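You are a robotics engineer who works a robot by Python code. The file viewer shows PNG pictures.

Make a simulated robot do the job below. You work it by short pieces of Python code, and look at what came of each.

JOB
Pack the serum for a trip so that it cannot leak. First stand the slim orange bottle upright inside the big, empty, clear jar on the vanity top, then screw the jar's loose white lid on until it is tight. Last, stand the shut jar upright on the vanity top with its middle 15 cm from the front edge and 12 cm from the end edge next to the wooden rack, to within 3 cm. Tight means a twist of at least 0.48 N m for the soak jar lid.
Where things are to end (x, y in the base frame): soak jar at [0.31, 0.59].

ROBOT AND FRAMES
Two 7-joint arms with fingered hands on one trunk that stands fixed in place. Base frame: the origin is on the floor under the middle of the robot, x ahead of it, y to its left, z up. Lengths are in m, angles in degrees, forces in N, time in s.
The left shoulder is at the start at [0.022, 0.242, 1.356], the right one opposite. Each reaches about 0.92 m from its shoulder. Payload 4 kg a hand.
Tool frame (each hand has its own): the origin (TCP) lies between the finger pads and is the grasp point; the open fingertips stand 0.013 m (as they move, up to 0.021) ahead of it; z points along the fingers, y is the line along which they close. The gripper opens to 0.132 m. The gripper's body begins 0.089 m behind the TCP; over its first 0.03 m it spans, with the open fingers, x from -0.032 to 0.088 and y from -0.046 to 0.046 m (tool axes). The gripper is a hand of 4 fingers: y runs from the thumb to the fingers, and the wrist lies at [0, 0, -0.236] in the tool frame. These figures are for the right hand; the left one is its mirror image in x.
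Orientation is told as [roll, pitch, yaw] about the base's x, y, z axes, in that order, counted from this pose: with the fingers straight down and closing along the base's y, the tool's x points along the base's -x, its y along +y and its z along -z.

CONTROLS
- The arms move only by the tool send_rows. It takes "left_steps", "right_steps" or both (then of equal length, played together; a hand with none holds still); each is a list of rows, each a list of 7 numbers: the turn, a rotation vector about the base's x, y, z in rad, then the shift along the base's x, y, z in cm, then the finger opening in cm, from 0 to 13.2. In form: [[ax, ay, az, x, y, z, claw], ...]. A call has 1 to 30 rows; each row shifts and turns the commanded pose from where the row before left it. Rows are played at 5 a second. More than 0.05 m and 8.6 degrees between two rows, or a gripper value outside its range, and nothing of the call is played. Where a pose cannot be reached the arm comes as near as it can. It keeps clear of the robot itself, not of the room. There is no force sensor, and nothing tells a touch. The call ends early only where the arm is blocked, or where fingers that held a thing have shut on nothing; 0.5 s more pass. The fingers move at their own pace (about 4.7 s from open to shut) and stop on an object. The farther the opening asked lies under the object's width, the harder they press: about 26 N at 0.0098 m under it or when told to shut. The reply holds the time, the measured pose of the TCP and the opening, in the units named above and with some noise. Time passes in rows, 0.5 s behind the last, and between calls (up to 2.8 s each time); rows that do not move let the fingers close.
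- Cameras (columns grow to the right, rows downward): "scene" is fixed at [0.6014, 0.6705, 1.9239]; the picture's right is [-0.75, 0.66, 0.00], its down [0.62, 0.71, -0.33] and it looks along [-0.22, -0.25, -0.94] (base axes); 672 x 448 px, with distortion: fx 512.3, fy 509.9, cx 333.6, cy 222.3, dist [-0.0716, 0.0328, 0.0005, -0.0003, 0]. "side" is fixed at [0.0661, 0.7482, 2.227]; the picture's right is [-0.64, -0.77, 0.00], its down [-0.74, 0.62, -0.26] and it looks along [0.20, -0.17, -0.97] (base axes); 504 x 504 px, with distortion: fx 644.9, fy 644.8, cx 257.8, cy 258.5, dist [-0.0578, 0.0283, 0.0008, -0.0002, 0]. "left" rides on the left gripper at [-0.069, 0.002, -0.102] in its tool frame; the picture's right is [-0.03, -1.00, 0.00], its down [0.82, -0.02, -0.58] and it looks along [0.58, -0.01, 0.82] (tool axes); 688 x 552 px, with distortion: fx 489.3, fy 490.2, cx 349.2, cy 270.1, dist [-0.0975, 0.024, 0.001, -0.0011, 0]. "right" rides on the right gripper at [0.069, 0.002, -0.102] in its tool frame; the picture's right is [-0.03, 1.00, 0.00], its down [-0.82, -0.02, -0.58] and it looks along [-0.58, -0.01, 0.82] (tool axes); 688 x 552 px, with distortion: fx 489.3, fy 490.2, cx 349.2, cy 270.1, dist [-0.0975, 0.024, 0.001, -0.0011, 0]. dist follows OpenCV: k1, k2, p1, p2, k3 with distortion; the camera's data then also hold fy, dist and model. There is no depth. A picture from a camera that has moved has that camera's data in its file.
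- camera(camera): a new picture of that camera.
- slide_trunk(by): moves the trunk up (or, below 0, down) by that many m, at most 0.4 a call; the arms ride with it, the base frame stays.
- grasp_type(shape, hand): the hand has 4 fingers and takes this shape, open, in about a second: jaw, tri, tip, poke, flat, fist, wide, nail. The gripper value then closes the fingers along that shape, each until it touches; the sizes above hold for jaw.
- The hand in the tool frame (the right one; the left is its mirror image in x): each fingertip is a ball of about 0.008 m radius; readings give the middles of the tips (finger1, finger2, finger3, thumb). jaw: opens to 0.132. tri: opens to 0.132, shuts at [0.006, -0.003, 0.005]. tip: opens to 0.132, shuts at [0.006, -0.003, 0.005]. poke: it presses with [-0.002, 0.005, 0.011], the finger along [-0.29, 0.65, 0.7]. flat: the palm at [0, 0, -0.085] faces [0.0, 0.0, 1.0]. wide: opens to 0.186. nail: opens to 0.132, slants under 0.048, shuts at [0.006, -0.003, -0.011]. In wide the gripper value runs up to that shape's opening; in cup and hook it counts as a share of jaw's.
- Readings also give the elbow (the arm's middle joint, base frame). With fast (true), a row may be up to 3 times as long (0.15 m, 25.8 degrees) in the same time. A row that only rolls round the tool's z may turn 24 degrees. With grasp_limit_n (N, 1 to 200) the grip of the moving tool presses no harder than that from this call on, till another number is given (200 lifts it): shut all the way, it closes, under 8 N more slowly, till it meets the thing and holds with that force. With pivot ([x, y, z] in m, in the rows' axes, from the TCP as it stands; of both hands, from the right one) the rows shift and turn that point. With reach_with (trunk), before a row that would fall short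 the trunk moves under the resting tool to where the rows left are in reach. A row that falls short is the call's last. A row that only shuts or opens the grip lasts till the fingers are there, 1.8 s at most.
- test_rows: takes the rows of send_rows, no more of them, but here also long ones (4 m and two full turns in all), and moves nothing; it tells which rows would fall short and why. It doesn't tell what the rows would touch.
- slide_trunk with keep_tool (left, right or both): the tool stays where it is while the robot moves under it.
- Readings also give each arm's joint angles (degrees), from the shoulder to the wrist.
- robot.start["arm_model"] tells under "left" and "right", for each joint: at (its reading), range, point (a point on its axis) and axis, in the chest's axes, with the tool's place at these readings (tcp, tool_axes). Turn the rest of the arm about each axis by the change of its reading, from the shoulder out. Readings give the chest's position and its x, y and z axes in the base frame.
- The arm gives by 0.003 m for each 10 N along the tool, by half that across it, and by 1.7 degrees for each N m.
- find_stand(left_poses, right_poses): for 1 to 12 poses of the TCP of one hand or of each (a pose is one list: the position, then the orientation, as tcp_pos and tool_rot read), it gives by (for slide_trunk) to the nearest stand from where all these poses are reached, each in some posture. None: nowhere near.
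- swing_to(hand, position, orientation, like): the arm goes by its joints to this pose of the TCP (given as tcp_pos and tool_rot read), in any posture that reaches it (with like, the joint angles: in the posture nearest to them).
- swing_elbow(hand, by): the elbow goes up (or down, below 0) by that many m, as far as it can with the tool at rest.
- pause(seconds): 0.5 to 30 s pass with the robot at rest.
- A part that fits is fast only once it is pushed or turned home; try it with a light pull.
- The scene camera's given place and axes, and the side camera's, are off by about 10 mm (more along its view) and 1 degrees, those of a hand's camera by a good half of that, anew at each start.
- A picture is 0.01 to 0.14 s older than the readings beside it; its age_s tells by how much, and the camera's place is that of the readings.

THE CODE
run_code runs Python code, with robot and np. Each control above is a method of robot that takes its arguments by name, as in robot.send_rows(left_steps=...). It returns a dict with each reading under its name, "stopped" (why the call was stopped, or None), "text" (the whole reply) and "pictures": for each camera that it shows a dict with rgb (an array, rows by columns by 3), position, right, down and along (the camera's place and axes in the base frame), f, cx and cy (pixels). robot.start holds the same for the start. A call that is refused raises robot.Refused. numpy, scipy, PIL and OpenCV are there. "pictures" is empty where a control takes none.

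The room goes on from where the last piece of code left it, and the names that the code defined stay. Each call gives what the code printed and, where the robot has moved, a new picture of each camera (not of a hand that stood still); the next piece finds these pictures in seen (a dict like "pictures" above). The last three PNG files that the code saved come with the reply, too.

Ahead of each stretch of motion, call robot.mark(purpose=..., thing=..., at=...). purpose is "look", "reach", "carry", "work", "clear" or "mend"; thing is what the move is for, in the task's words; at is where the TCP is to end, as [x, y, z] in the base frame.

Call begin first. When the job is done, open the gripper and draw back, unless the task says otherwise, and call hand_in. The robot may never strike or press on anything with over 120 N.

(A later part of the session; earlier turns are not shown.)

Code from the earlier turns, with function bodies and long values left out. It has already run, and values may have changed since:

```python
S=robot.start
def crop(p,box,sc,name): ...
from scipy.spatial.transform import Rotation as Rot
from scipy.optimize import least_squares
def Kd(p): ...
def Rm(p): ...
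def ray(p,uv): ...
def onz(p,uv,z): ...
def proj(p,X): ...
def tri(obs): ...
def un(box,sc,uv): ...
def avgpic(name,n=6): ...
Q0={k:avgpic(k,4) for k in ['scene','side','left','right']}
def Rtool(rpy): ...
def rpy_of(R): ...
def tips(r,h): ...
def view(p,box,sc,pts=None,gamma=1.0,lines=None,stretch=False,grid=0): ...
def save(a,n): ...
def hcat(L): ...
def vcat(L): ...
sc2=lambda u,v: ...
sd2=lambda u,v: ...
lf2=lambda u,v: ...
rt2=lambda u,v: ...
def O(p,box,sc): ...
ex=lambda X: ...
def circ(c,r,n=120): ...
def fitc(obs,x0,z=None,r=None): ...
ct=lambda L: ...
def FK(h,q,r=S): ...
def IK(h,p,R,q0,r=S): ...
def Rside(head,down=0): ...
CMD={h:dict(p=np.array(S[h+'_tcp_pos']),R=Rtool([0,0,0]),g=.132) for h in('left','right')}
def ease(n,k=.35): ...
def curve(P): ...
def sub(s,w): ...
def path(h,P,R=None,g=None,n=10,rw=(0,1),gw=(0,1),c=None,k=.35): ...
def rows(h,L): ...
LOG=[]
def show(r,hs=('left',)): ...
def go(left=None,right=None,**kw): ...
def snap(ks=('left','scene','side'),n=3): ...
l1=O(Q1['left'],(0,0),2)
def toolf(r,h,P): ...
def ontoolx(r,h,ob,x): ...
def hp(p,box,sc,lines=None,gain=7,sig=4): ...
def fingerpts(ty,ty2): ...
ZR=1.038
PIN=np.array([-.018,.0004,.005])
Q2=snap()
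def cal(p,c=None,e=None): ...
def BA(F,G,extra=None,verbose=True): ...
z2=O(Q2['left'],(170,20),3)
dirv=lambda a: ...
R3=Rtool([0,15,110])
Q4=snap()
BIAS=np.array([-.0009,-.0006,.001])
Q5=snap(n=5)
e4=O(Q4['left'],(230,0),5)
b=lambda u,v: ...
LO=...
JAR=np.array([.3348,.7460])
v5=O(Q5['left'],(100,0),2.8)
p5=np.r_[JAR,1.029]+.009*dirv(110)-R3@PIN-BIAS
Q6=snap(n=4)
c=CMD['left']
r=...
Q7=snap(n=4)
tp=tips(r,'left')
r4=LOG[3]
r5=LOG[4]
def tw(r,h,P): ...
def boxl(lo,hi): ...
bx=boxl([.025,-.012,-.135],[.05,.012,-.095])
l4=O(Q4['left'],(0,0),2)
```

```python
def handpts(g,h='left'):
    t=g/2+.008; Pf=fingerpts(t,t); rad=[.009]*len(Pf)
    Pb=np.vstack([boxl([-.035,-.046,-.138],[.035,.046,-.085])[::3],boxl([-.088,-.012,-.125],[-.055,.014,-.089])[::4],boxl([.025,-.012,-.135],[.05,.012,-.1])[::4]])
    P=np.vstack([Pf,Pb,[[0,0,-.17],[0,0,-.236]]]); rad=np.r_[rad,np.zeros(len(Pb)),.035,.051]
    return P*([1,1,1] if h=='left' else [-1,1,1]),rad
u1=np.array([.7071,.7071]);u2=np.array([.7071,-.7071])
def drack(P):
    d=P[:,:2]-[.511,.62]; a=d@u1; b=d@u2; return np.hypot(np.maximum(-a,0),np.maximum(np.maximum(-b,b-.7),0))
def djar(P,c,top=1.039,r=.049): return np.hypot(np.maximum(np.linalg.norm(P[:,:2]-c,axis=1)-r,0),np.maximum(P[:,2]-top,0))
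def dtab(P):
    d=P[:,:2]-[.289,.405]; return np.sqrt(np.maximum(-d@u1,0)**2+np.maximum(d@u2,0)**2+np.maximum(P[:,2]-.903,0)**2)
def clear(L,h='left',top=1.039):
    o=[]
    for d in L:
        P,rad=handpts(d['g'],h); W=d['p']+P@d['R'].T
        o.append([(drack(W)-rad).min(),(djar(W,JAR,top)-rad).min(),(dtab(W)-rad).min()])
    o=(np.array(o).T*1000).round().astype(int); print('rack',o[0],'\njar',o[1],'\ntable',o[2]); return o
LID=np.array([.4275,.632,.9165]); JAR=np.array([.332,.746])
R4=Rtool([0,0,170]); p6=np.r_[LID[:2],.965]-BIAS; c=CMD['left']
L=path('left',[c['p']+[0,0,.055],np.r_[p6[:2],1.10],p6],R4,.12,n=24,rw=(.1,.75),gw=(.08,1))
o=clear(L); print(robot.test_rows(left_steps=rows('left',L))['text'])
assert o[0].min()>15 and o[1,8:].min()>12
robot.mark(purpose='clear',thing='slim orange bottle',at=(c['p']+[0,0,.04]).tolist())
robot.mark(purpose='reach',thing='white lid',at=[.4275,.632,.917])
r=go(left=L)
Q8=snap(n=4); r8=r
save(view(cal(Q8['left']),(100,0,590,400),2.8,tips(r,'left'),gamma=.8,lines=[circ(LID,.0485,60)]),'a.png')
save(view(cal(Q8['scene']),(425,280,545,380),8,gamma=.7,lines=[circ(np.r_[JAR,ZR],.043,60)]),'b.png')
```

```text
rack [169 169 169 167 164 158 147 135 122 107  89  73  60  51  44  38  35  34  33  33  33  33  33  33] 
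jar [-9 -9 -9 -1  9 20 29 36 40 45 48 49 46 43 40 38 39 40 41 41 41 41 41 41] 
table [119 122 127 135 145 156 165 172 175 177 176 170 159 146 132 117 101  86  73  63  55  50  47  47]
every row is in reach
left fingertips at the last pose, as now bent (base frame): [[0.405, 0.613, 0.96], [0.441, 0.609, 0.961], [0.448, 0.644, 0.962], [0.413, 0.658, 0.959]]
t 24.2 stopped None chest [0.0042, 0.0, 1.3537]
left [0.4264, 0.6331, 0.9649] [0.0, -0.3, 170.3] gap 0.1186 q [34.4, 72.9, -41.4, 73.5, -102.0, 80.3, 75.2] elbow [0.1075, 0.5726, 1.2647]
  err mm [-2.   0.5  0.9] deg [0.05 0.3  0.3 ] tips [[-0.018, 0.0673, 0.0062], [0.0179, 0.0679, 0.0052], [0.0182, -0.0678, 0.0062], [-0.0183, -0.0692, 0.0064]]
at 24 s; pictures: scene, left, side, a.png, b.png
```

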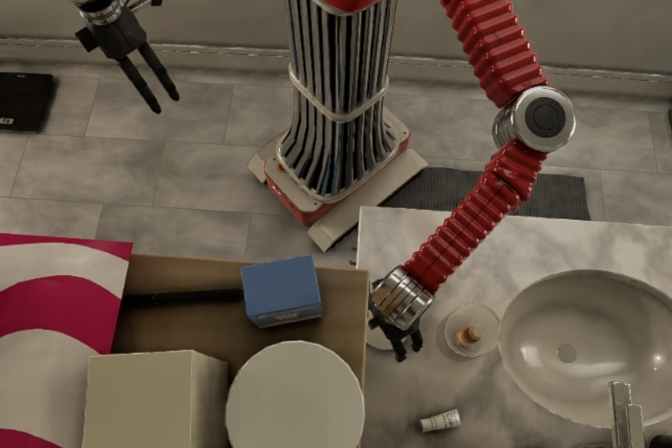

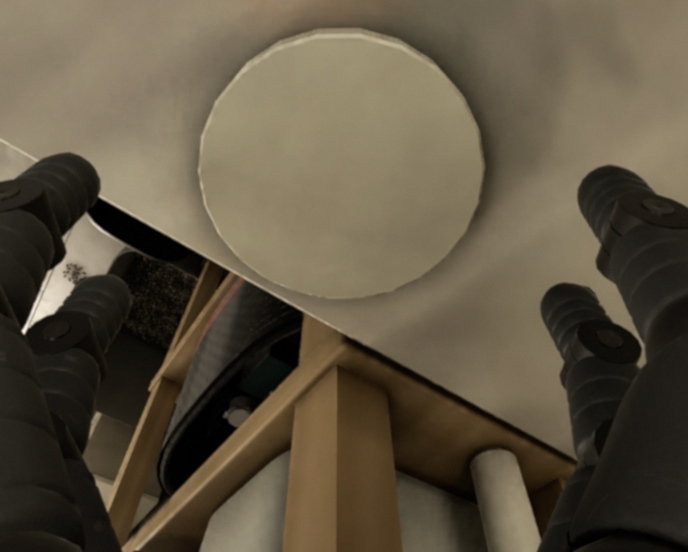

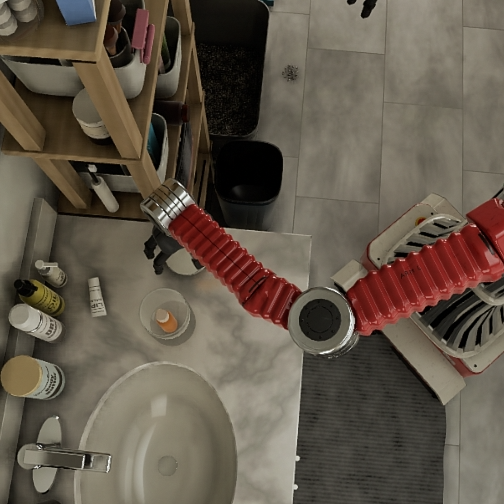

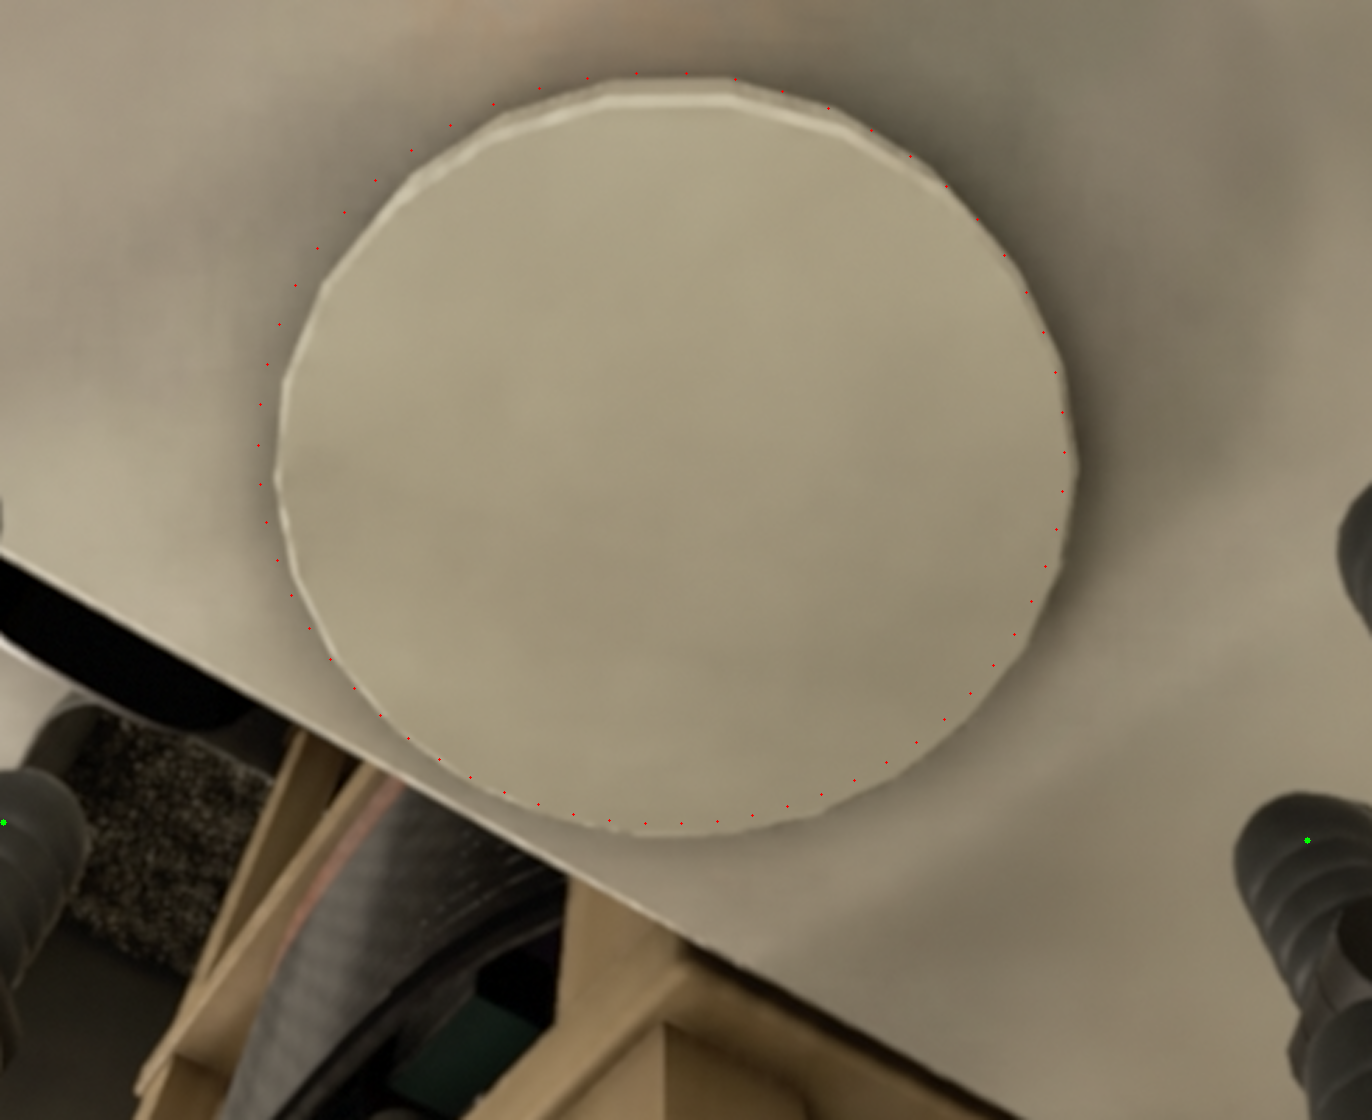

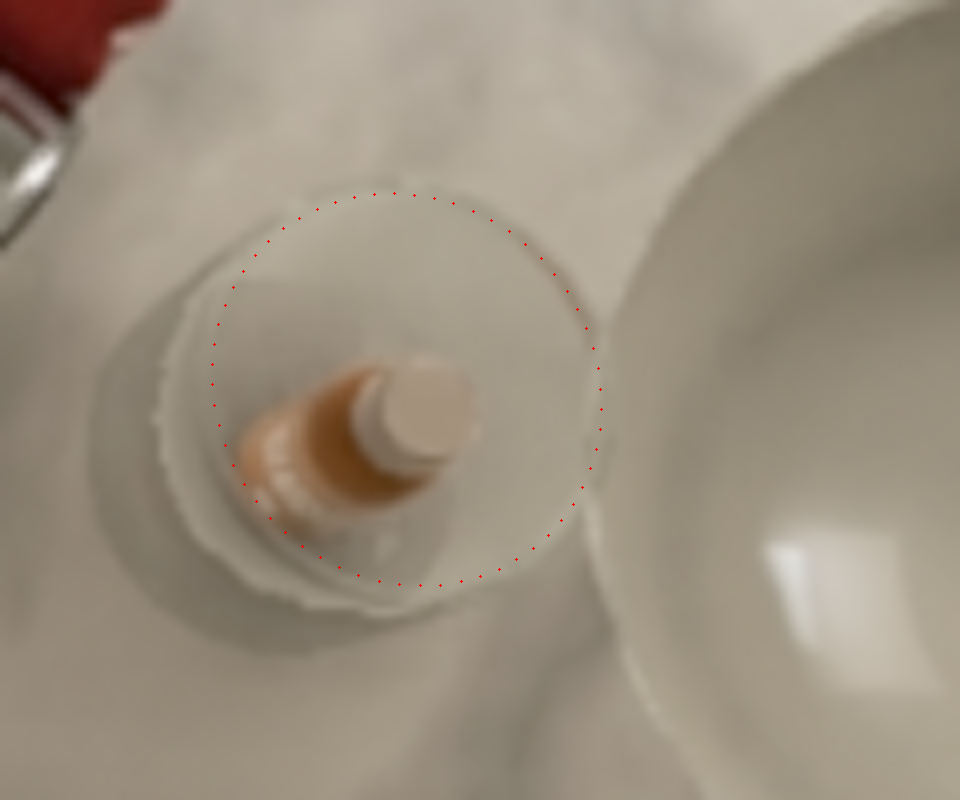

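```python
v8=O(Q8['left'],(100,0),2.8); l2=O(Q2['left'],(0,0),1); l5=O(Q5['left'],(0,0),1)
edge=[v8(0,556),v8(300,728),v8(570,877),v8(680,938),v8(1020,1118),l4(872,330),l4(1100,256),l4(1370,171),l1(773,548),l1(795,280),l1(817,5),z2(653,636),z2(722,5),l5(592,244),l5(686,218),lf2(783,160),lf2(640,2)]
def f(x):
    n=np.array([np.sin(x[1]),-np.cos(x[1])]); return [(onz(cal(p),uv,x[2])[:2]-[.29,.405])@n-x[0] for p,uv in edge]
s=least_squares(f,[0,.785,.9]); print(s.x,(s.fun*1000).round(1))
top8=[v8(608,107),v8(730,107),v8(843,137),v8(492,140),v8(412,195),v8(326,292),v8(289,384),v8(280,478),v8(301,575),v8(340,660),v8(410,735),v8(640,836),v8(735,833),v8(820,814),v8(895,776),v8(965,722)]
for z in (.912,.915,.918): print(fitc(top8,[.42,.63,z,.045],z=z))
out8=[v8(606,94),v8(731,94),v8(845,124),v8(321,288),v8(283,382),v8(273,478),v8(293,576),v8(1080,465),v8(1064,367),v8(1020,270),v8(1063,560),v8(1027,645)]
for z in (.911,.914,.917): print(fitc(out8,[.42,.63,z,.045],z=z))
o4=[e4(1050,375),e4(1125,455),e4(1163,560),e4(1140,670),e4(1080,755)]
print(fitc(out8*2+o4+LO,[.42,.63,.915,.045])[0])
for z in(.900,.903,.906): print(z,[np.linalg.norm(onz(cal(p),uv,z)[:2]-[.4292,.6338]).round(4) for p,uv in[v8(610,79),v8(735,78),v8(838,109)]])
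J2={k:avgpic(k,14) for k in('scene','side')}
for k in J2: J2[k]['name']=k
save(hp(J2['scene'],(428,297,508,370),14),'a.png'); save(hp(J2['side'],(130,280,202,352),14),'b.png')
```

```text
[0.00104389 0.78386762 0.90300427] [-0.1  0.5  0.3  0.4 -0.7  2.   0.9  0.  -0.8 -0.8 -0.6 -0.6 -1.2  0.1 -1.7  1.2  0.9]
(array([0.4324, 0.6333, 0.912 , 0.0496]), array([-0. , -0.2, -0.1,  0.3, -0. ,  0.2,  0.2,  0.1, -0.4, -0. , -0.5,  0.4,  0.1,  0.3, -0.2, -0.2,  0. ]))
(array([0.431 , 0.6335, 0.915 , 0.0486]), array([-0. , -0.2, -0.1,  0.3, -0. ,  0.2,  0.2,  0.1, -0.4, -0. , -0.4,  0.4,  0.1,  0.3, -0.2, -0.2,  0. ]))
(array([0.4296, 0.6337, 0.918 , 0.0477]), array([-0. , -0.2, -0.1,  0.3, -0. ,  0.2,  0.2,  0.1, -0.4, -0. , -0.4,  0.4,  0.1,  0.3, -0.2, -0.2,  0. ]))
(array([0.4321, 0.6331, 0.911 , 0.0504]), array([ 0. , -0.1,  0.1, -0.2, -0.1,  0.1,  0.1,  0.2, -0. ,  0.1, -0.2, -0.1,  0. ]))
(array([0.4307, 0.6333, 0.914 , 0.0495]), array([ 0. , -0.1,  0.1, -0.2, -0.1,  0.1,  0.1,  0.2, -0. ,  0.1, -0.2, -0.1,  0. ]))
(array([0.4293, 0.6336, 0.917 , 0.0485]), array([ 0. , -0.1,  0.1, -0.2, -0.1,  0.1,  0.1,  0.2, -0. ,  0.1, -0.2, -0.1,  0. ]))
[0.4277 0.633  0.919  0.048 ]
0.9 [np.float64(0.0476), np.float64(0.0475), np.float64(0.0475)]
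0.903 [np.float64(0.048), np.float64(0.0479), np.float64(0.0479)]
0.906 [np.float64(0.0483), np.float64(0.0483), np.float64(0.0482)]
at 24 s; pictures: a.png, b.png
```

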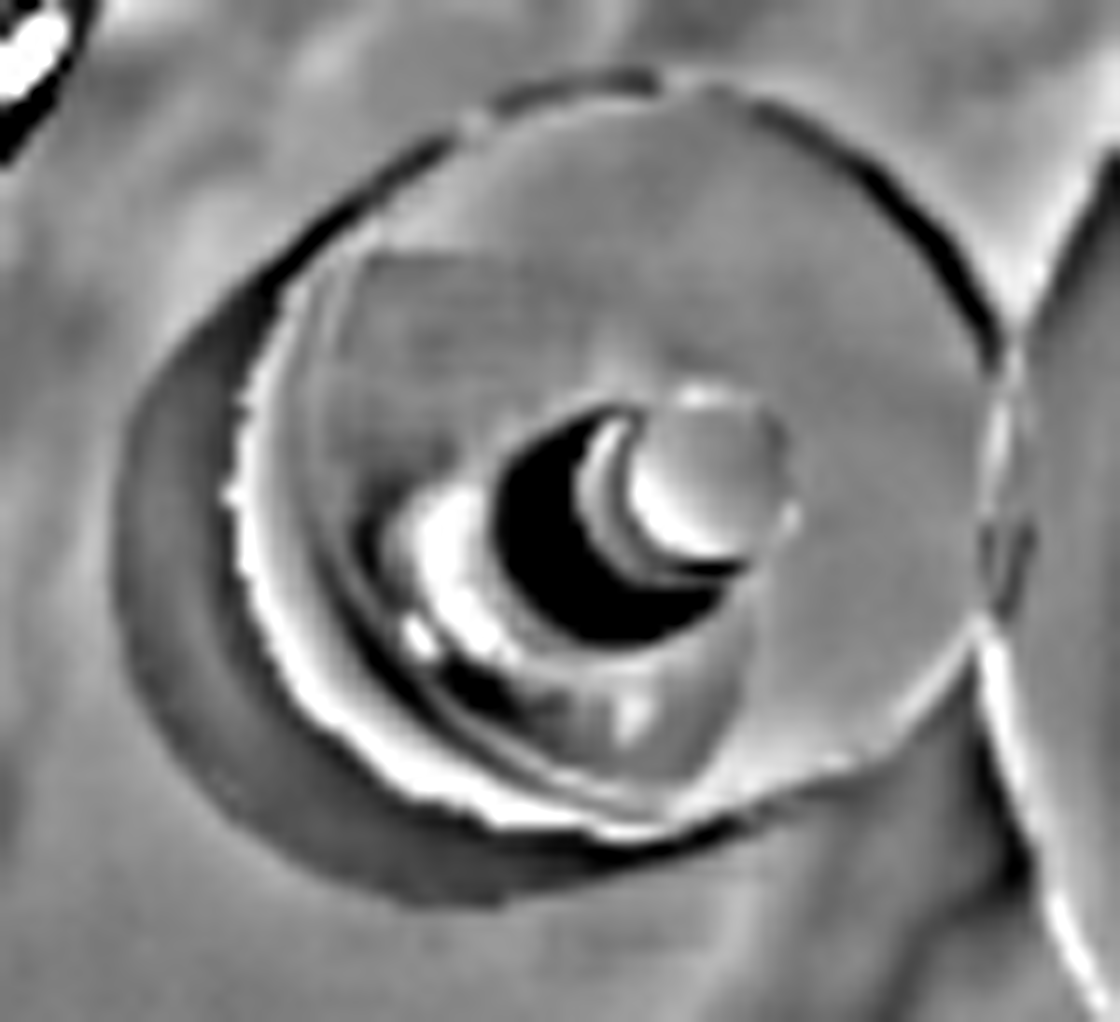

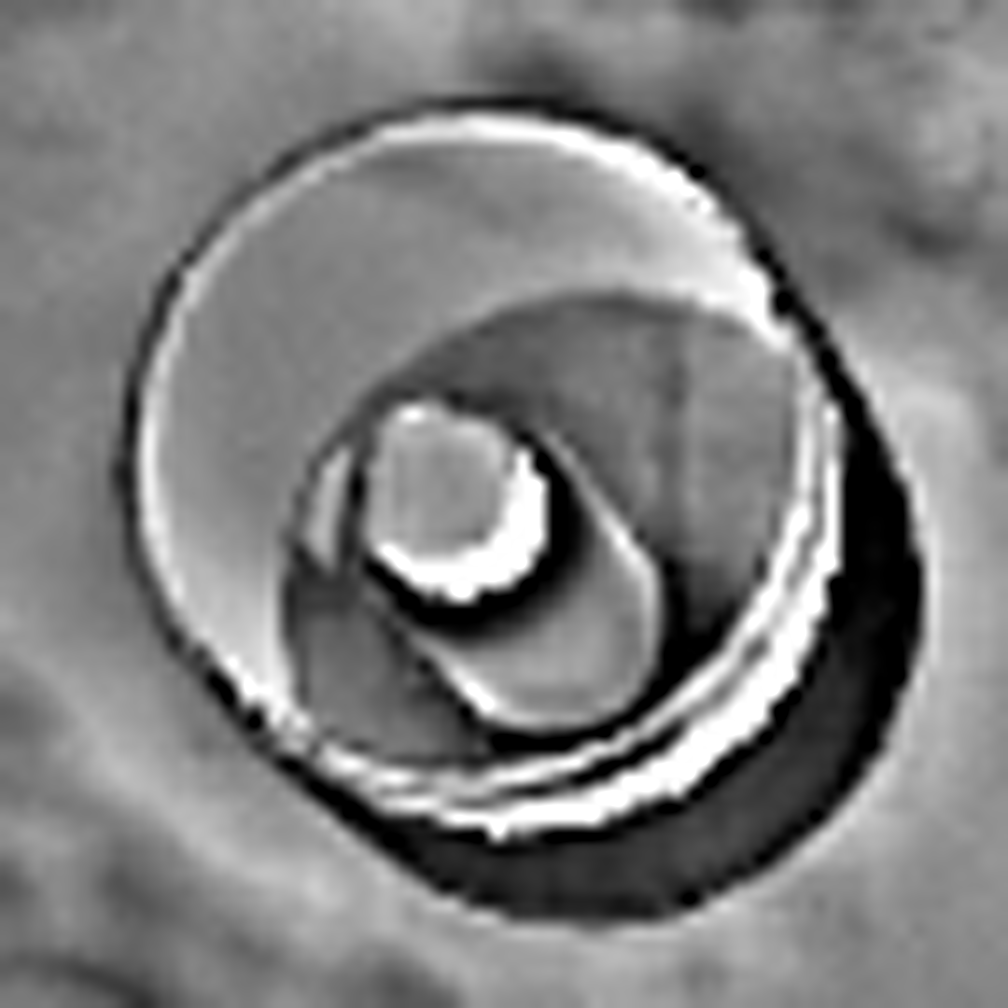

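```python
JAR=np.array([.3316,.7460]); LID=np.array([.4285,.6335,.919])
BIAS=np.array([-.0013,-.0001,.001])
p7=np.r_[LID[:2],.918]-BIAS
r=go(left=path('left',[p7],g=.106,n=6))
Q9=snap(n=3); r9=r
print(tips(r,'left').round(4))
save(view(cal(Q9['left']),(0,50,688,500),2,tips(r,'left'),gamma=.7,lines=[circ(LID,.0478,60)]),'a.png')
```

```text
t 25.9 stopped None chest [0.0041, 0.0, 1.3537]
left [0.4294, 0.6341, 0.9185] [0.0, -0.2, 170.3] gap 0.1019 q [33.0, 68.8, -42.7, 68.0, -103.8, 76.1, 73.0] elbow [0.1197, 0.5641, 1.2428]
  err mm [-0.4  0.5  1.5] deg [0.03 0.2  0.3 ] tips [[-0.0173, 0.059, 0.006], [0.0177, 0.0586, 0.0044], [0.0185, -0.0594, 0.0043], [-0.0182, -0.0603, 0.0058]]
[[0.4024 0.5789 0.9126]
 [0.437  0.5734 0.914 ]
 [0.4576 0.6895 0.9141]
 [0.4216 0.6966 0.9128]]
at 26 s; pictures: scene, left, side, a.png
```

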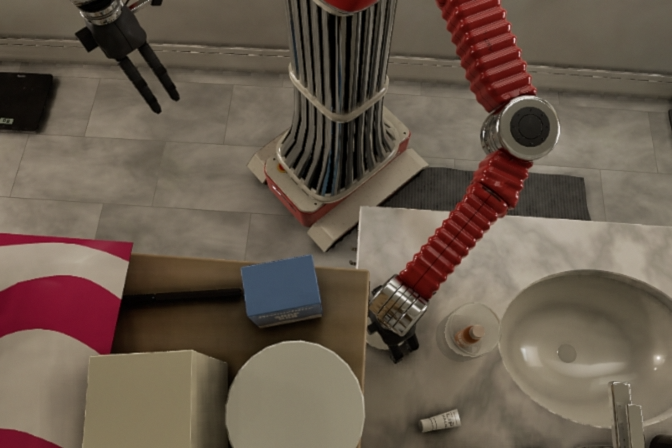

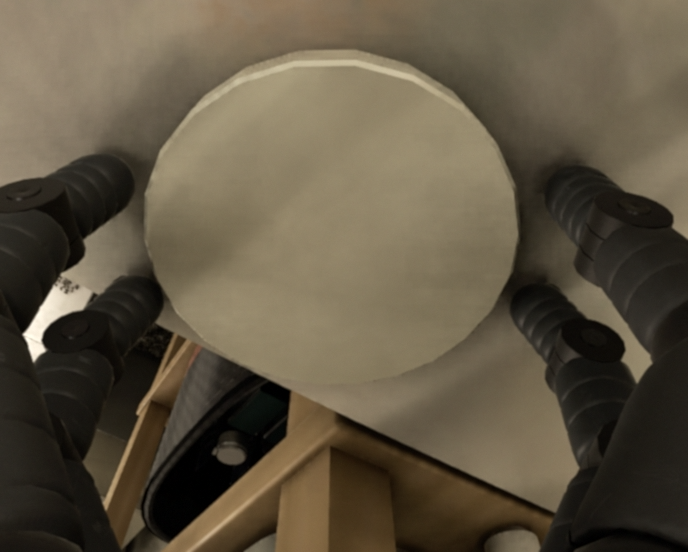

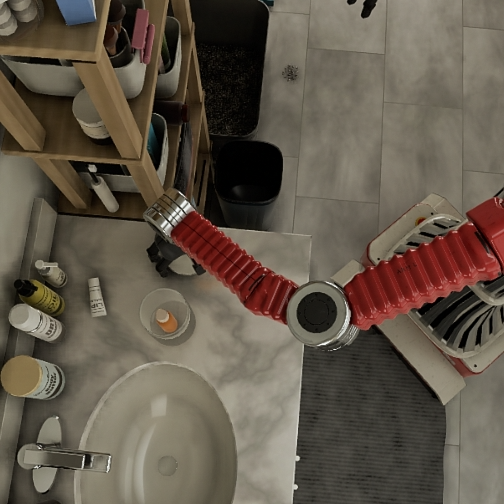

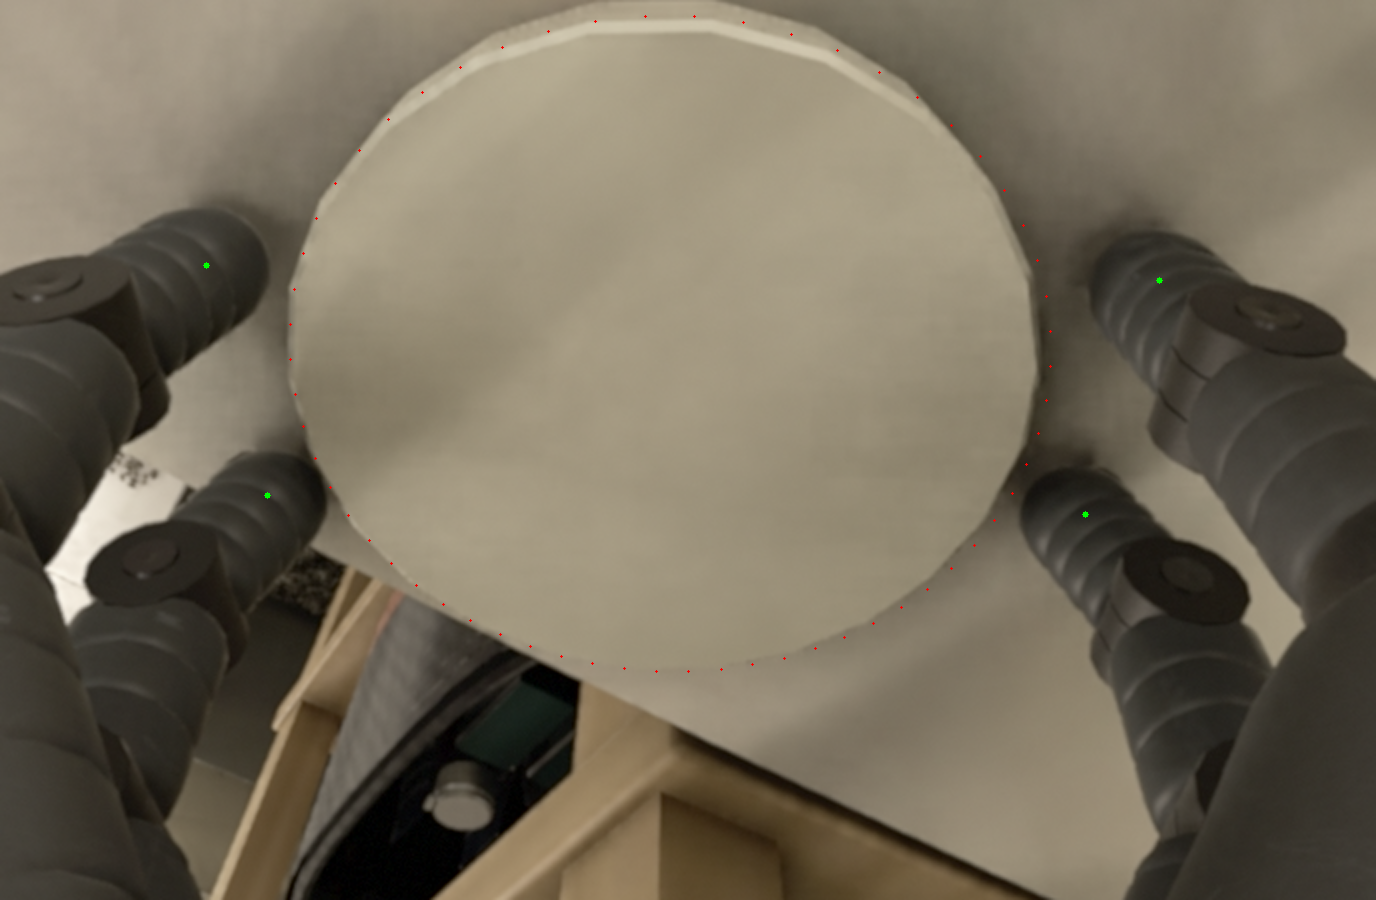

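```python
v9=O(Q9['left'],(0,50),2)
top9=[v9(592,33),v9(712,32),v9(828,65),v9(481,68),v9(392,124),v9(327,205),v9(295,290),v9(295,382),v9(918,121),v9(988,194),v9(1029,280),v9(1036,368),v9(1021,455),v9(983,528),v9(660,671),v9(800,650),v9(420,586),v9(357,527)]
print(fitc(top8+top9,[.42,.63,.915,.045]))
for z in (.914,.916,.918):
    a_=fitc(top9,[.42,.63,z,.045],z=z)[0]; print(a_,toolf(r,'left',a_[:3]).round(4))
for u8,u9 in[((608,107),(592,33)),((730,107),(712,32)),((843,137),(828,65)),((610,79),(596,3)),((735,78),(716,1)),((838,109),(826,31))]: print(ct([v8(*u8),v9(*u9)]))
print(ct([v8(666,1024),v9(660,794),l4(975,325)]))
print(Q9['left']['position'],toolf(r9,'left',Q9['left']['position']),toolf(r8,'left',Q8['left']['position']))
```

```text
(array([0.4294, 0.6331, 0.9185, 0.0473]), array([ 0.2,  0.2,  0.5,  0.3, -0.1, -0. , -0.2, -0.4, -0.8, -0.5, -0.8,  0.4,  0.3,  0.7,  0.4,  0.5,  0.2, -0. , -0.3,  0.1,  0.4,  0.4,  0.5,  0.2, -0.5,
       -0.4, -0.3, -0.7, -0.3,  0.1,  0.1, -0.4, -0.1,  0.3]))
[0.4322 0.6321 0.914  0.0493] [0.0031 0.0015 0.0045]
[0.4309 0.6324 0.916  0.0484] [0.0018 0.0014 0.0025]
[0.4296 0.6326 0.918  0.0475] [0.0005 0.0014 0.0005]
(array([0.38  , 0.6345, 0.9297]), [0.0003, 0.0003])
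(array([0.3823, 0.6456, 0.926 ]), [0.0006, 0.0006])
(array([0.388 , 0.6568, 0.9204]), [0.0005, 0.0005])
(array([0.378 , 0.6349, 0.9261]), [0.0002, 0.0002])
(array([0.3799, 0.6464, 0.9243]), [0.0006, 0.0006])
(array([0.3869, 0.6575, 0.9102]), [0.0002, 0.0002])
(array([0.5209, 0.6167, 0.9095]), [0.001, 0.0008, 0.0002])
[0.3623 0.6437 1.0203] [-0.06811314  0.00184288 -0.10156286] [-0.06771573  0.00164322 -0.10144683]
at 26 s; pictures: none, as the robot has not moved
```

```python
c=CMD['left']; p=c['p']+.001*dirv(260)+[0,0,-.0012]
r=go(left=[dict(c,p=p,g=.101),dict(c,p=p,g=.082),dict(c,p=p,g=.082)],grasp_limit_n=18)
Q10=snap(('left',),n=3); r10=r
print(tips(r,'left').round(4))
save(view(cal(Q10['left']),(0,50,688,500),2,tips(r,'left'),gamma=.7),'a.png')
```

```text
t 28.0 stopped None chest [0.0039, -0.0003, 1.3537]
left [0.429, 0.6314, 0.9184] [0.1, -0.1, 170.2] gap 0.0822 q [32.8, 69.0, -42.7, 68.4, -103.6, 75.9, 73.2] elbow [0.1197, 0.5641, 1.2428]
  err mm [-0.6 -1.2  2.6] deg [-0.08  0.12  0.2 ] tips [[-0.0182, 0.049, 0.0042], [0.0185, 0.049, 0.0056], [0.0186, -0.0494, 0.0049], [-0.0196, -0.0505, 0.0056]]
[[0.4027 0.5862 0.9143]
 [0.4389 0.58   0.9129]
 [0.4557 0.6769 0.9134]
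 [0.4183 0.6845 0.9127]]
at 28 s; pictures: scene, left, side, a.png
```

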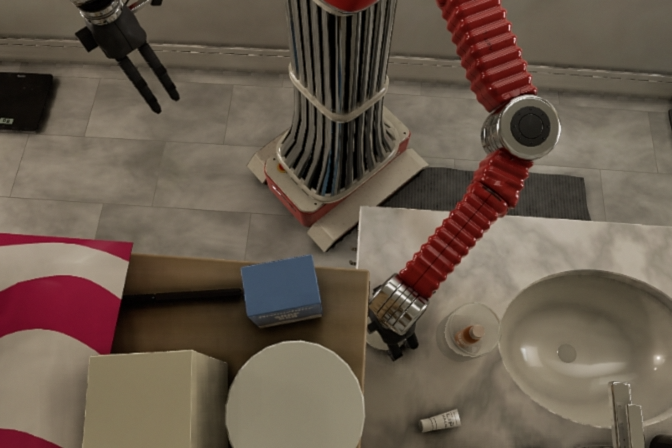

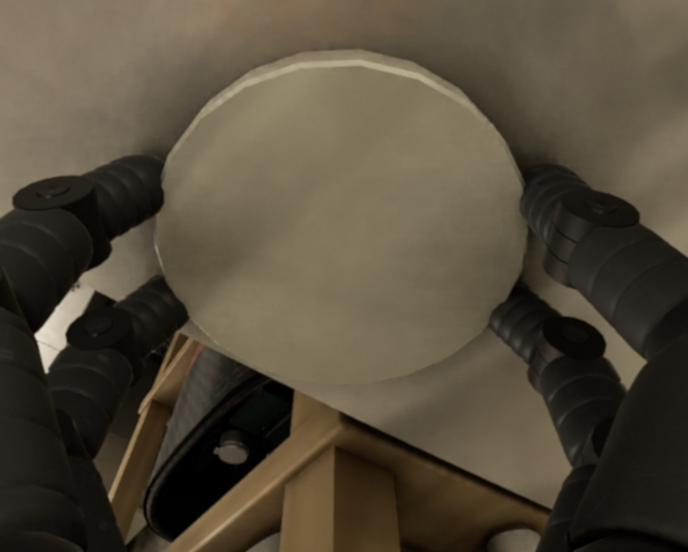

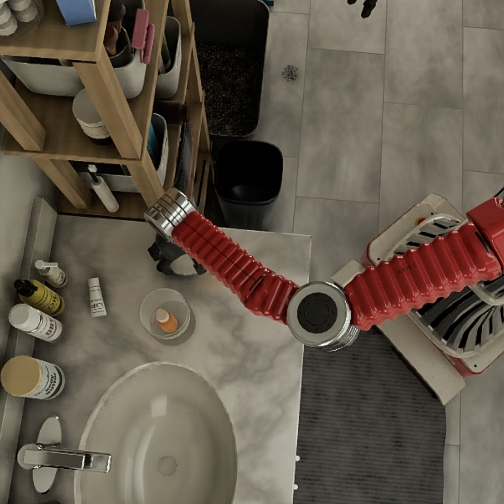

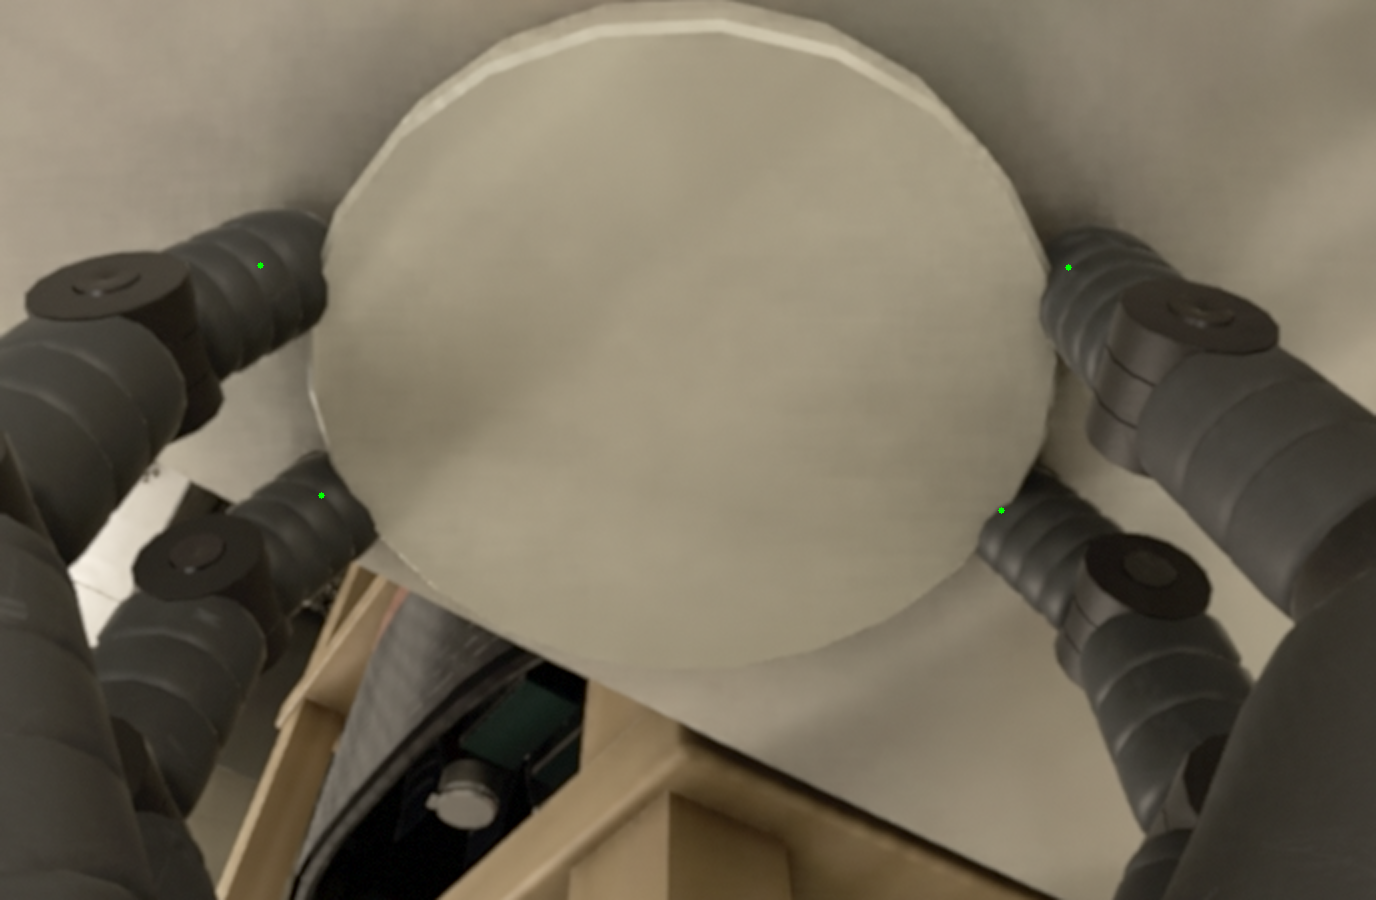

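```python
robot.mark(purpose='carry',thing='white lid',at=[float(JAR[0]),float(JAR[1]),1.043])
c=CMD['left']
r=go(left=path('left',[c['p']+[0,0,.018]],n=4))
Q11=snap(('left',),n=3); r11=r
save(view(cal(Q11['left']),(0,40,688,490),2,tips(r,'left'),gamma=.7),'a.png')
```

```text
t 29.3 stopped None chest [0.0042, 0.0, 1.3537]
left [0.4287, 0.634, 0.934] [0.0, -0.2, 170.2] gap 0.0847 q [33.3, 70.3, -42.3, 70.1, -103.2, 77.4, 74.0] elbow [0.1178, 0.5661, 1.2513]
  err mm [-0.9  1.4  0.2] deg [0.03 0.2  0.2 ] tips [[-0.0183, 0.0496, 0.0058], [0.0179, 0.0499, 0.0041], [0.0186, -0.0494, 0.0049], [-0.0185, -0.052, 0.0058]]
at 29 s; pictures: scene, left, side, a.png
```

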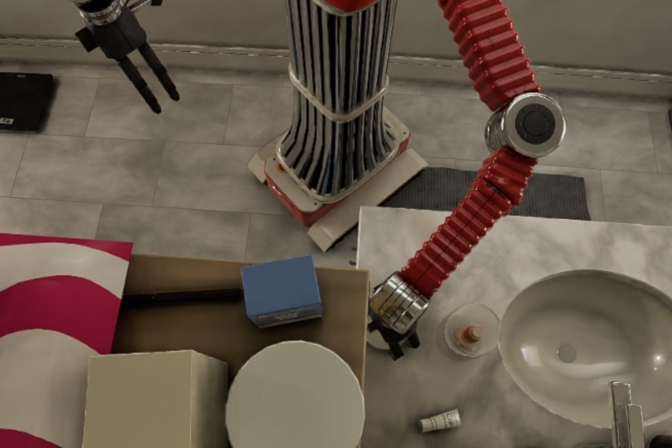

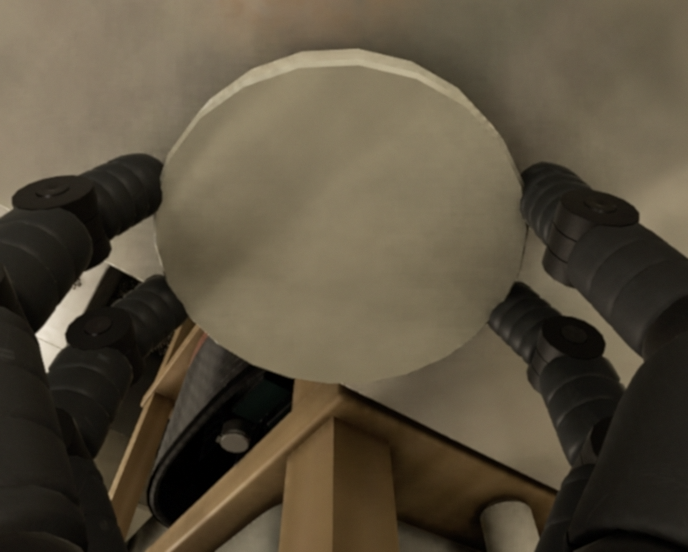

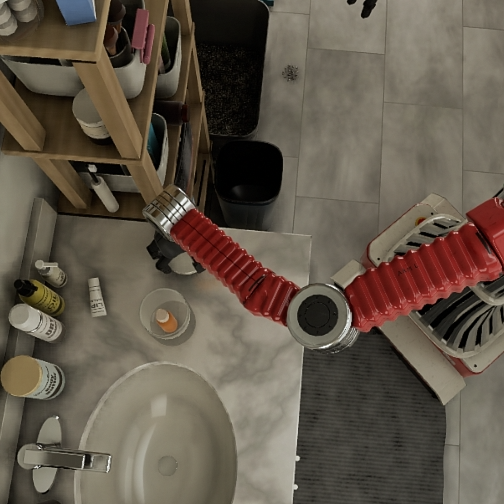

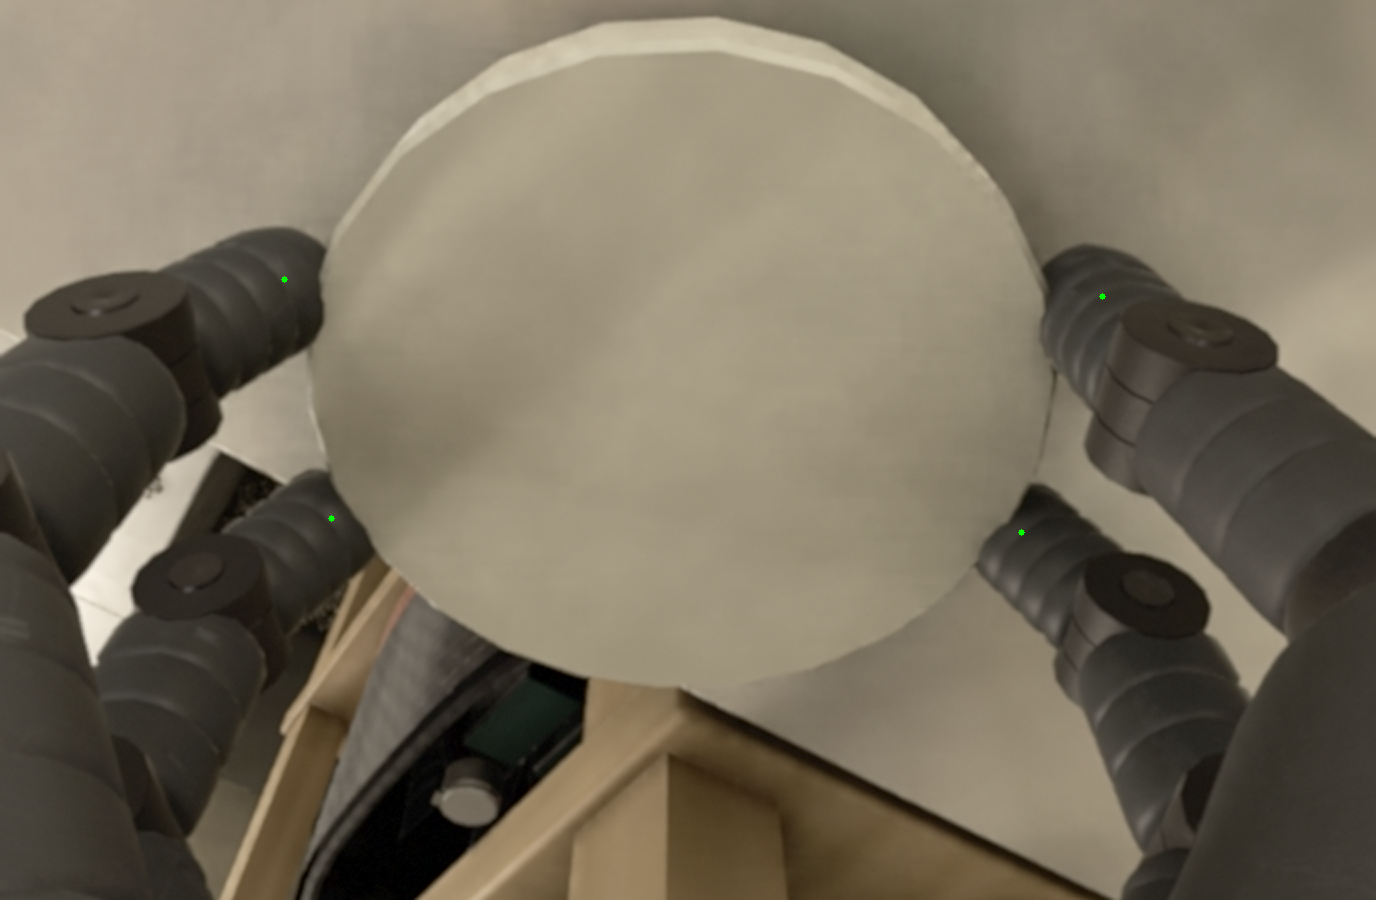

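```python
BIAS=np.array([-.0011,0,.001]); LT=np.array([.0005,-.0008,0])
R5=Rot.from_rotvec([0,-np.radians(.15),0]).as_matrix()@Rtool([0,0,170])
p8=np.r_[JAR,1.062]-R5@LT-BIAS; c=CMD['left']
L=path('left',[np.r_[c['p'][:2],1.095],np.r_[p8[:2],1.095],p8],R5,n=16)
o=clear(L)
print([(round(np.linalg.norm(d['p'][:2]-JAR),3),round(d['p'][2]-.014-1.039,3)) for d in L])
assert o[1].min()>8
r=go(left=L)
Q12=snap(n=6); r12=r
cs=[circ(np.r_[JAR,1.0385],.0458,80),circ(np.r_[JAR,.906],.0475,80)]
save(hp(Q12['left'],(120,0,560,260),3,gain=8,sig=5,lines=cs),'a.png')
pl=tw(r,'left',LT)
save(hcat([view(cal(Q12['scene']),(425,285,525,375),7,gamma=.7,lines=[circ(np.r_[JAR,pl[2]-.002],.0485,60)]),view(cal(Q12['side']),(115,265,215,355),7,gamma=.7,lines=[circ(np.r_[JAR,pl[2]-.002],.0485,60)])]),'b.png')
```

```text
rack [ 31  31  32  33  34  38  45  55  72  95 120 143 160 167 168 168] 
jar [38 38 38 44 42 38 35 33 38 42 41 36 27 16  9  8] 
table [ 18  25  38  58  82 108 132 155 172 178 177 172 163 152 145 144]
[(np.float64(0.15), np.float64(-0.118)), (np.float64(0.15), np.float64(-0.111)), (np.float64(0.15), np.float64(-0.098)), (np.float64(0.148), np.float64(-0.078)), (np.float64(0.146), np.float64(-0.054)), (np.float64(0.141), np.float64(-0.028)), (np.float64(0.134), np.float64(-0.004)), (np.float64(0.121), np.float64(0.019)), (np.float64(0.101), np.float64(0.036)), (np.float64(0.076), np.float64(0.042)), (np.float64(0.05), np.float64(0.041)), (np.float64(0.027), np.float64(0.036)), (np.float64(0.009), np.float64(0.027)), (np.float64(0.002), np.float64(0.016)), (np.float64(0.001), np.float64(0.009)), (np.float64(0.001), np.float64(0.008))]
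Traceback (most recent call last):
  File "code30", line 8, in <module>
    assert o[1].min()>8
           ^^^^^^^^^^^^
AssertionError
at 29 s; pictures: none, as the robot has not moved
```

```python
r=go(left=L)
Q12=snap(n=6); r12=r
cs=[circ(np.r_[JAR,1.0385],.0458,80),circ(np.r_[JAR,.906],.0475,80)]
save(hp(Q12['left'],(120,0,560,260),3,gain=8,sig=5,lines=cs),'a.png')
pl=tw(r,'left',LT)
save(hcat([view(cal(Q12['scene']),(425,285,525,375),7,gamma=.7,lines=[circ(np.r_[JAR,pl[2]-.002],.0485,60)]),view(cal(Q12['side']),(115,265,215,355),7,gamma=.7,lines=[circ(np.r_[JAR,pl[2]-.002],.0485,60)])]),'b.png')
```

```text
t 32.7 stopped None chest [0.0042, 0.0001, 1.3537]
left [0.3299, 0.7443, 1.0633] [0.0, -0.2, 170.2] gap 0.0834 q [30.8, 92.9, -43.7, 70.8, -83.3, 78.4, 58.6] elbow [0.0438, 0.5961, 1.3629]
  err mm [-2.2 -1.   2.3] deg [0.03 0.35 0.2 ] tips [[-0.0179, 0.0495, 0.0051], [0.0179, 0.0496, 0.0059], [0.0186, -0.0494, 0.0049], [-0.0192, -0.0509, 0.0057]]
at 33 s; pictures: scene, left, side, a.png, b.png
```

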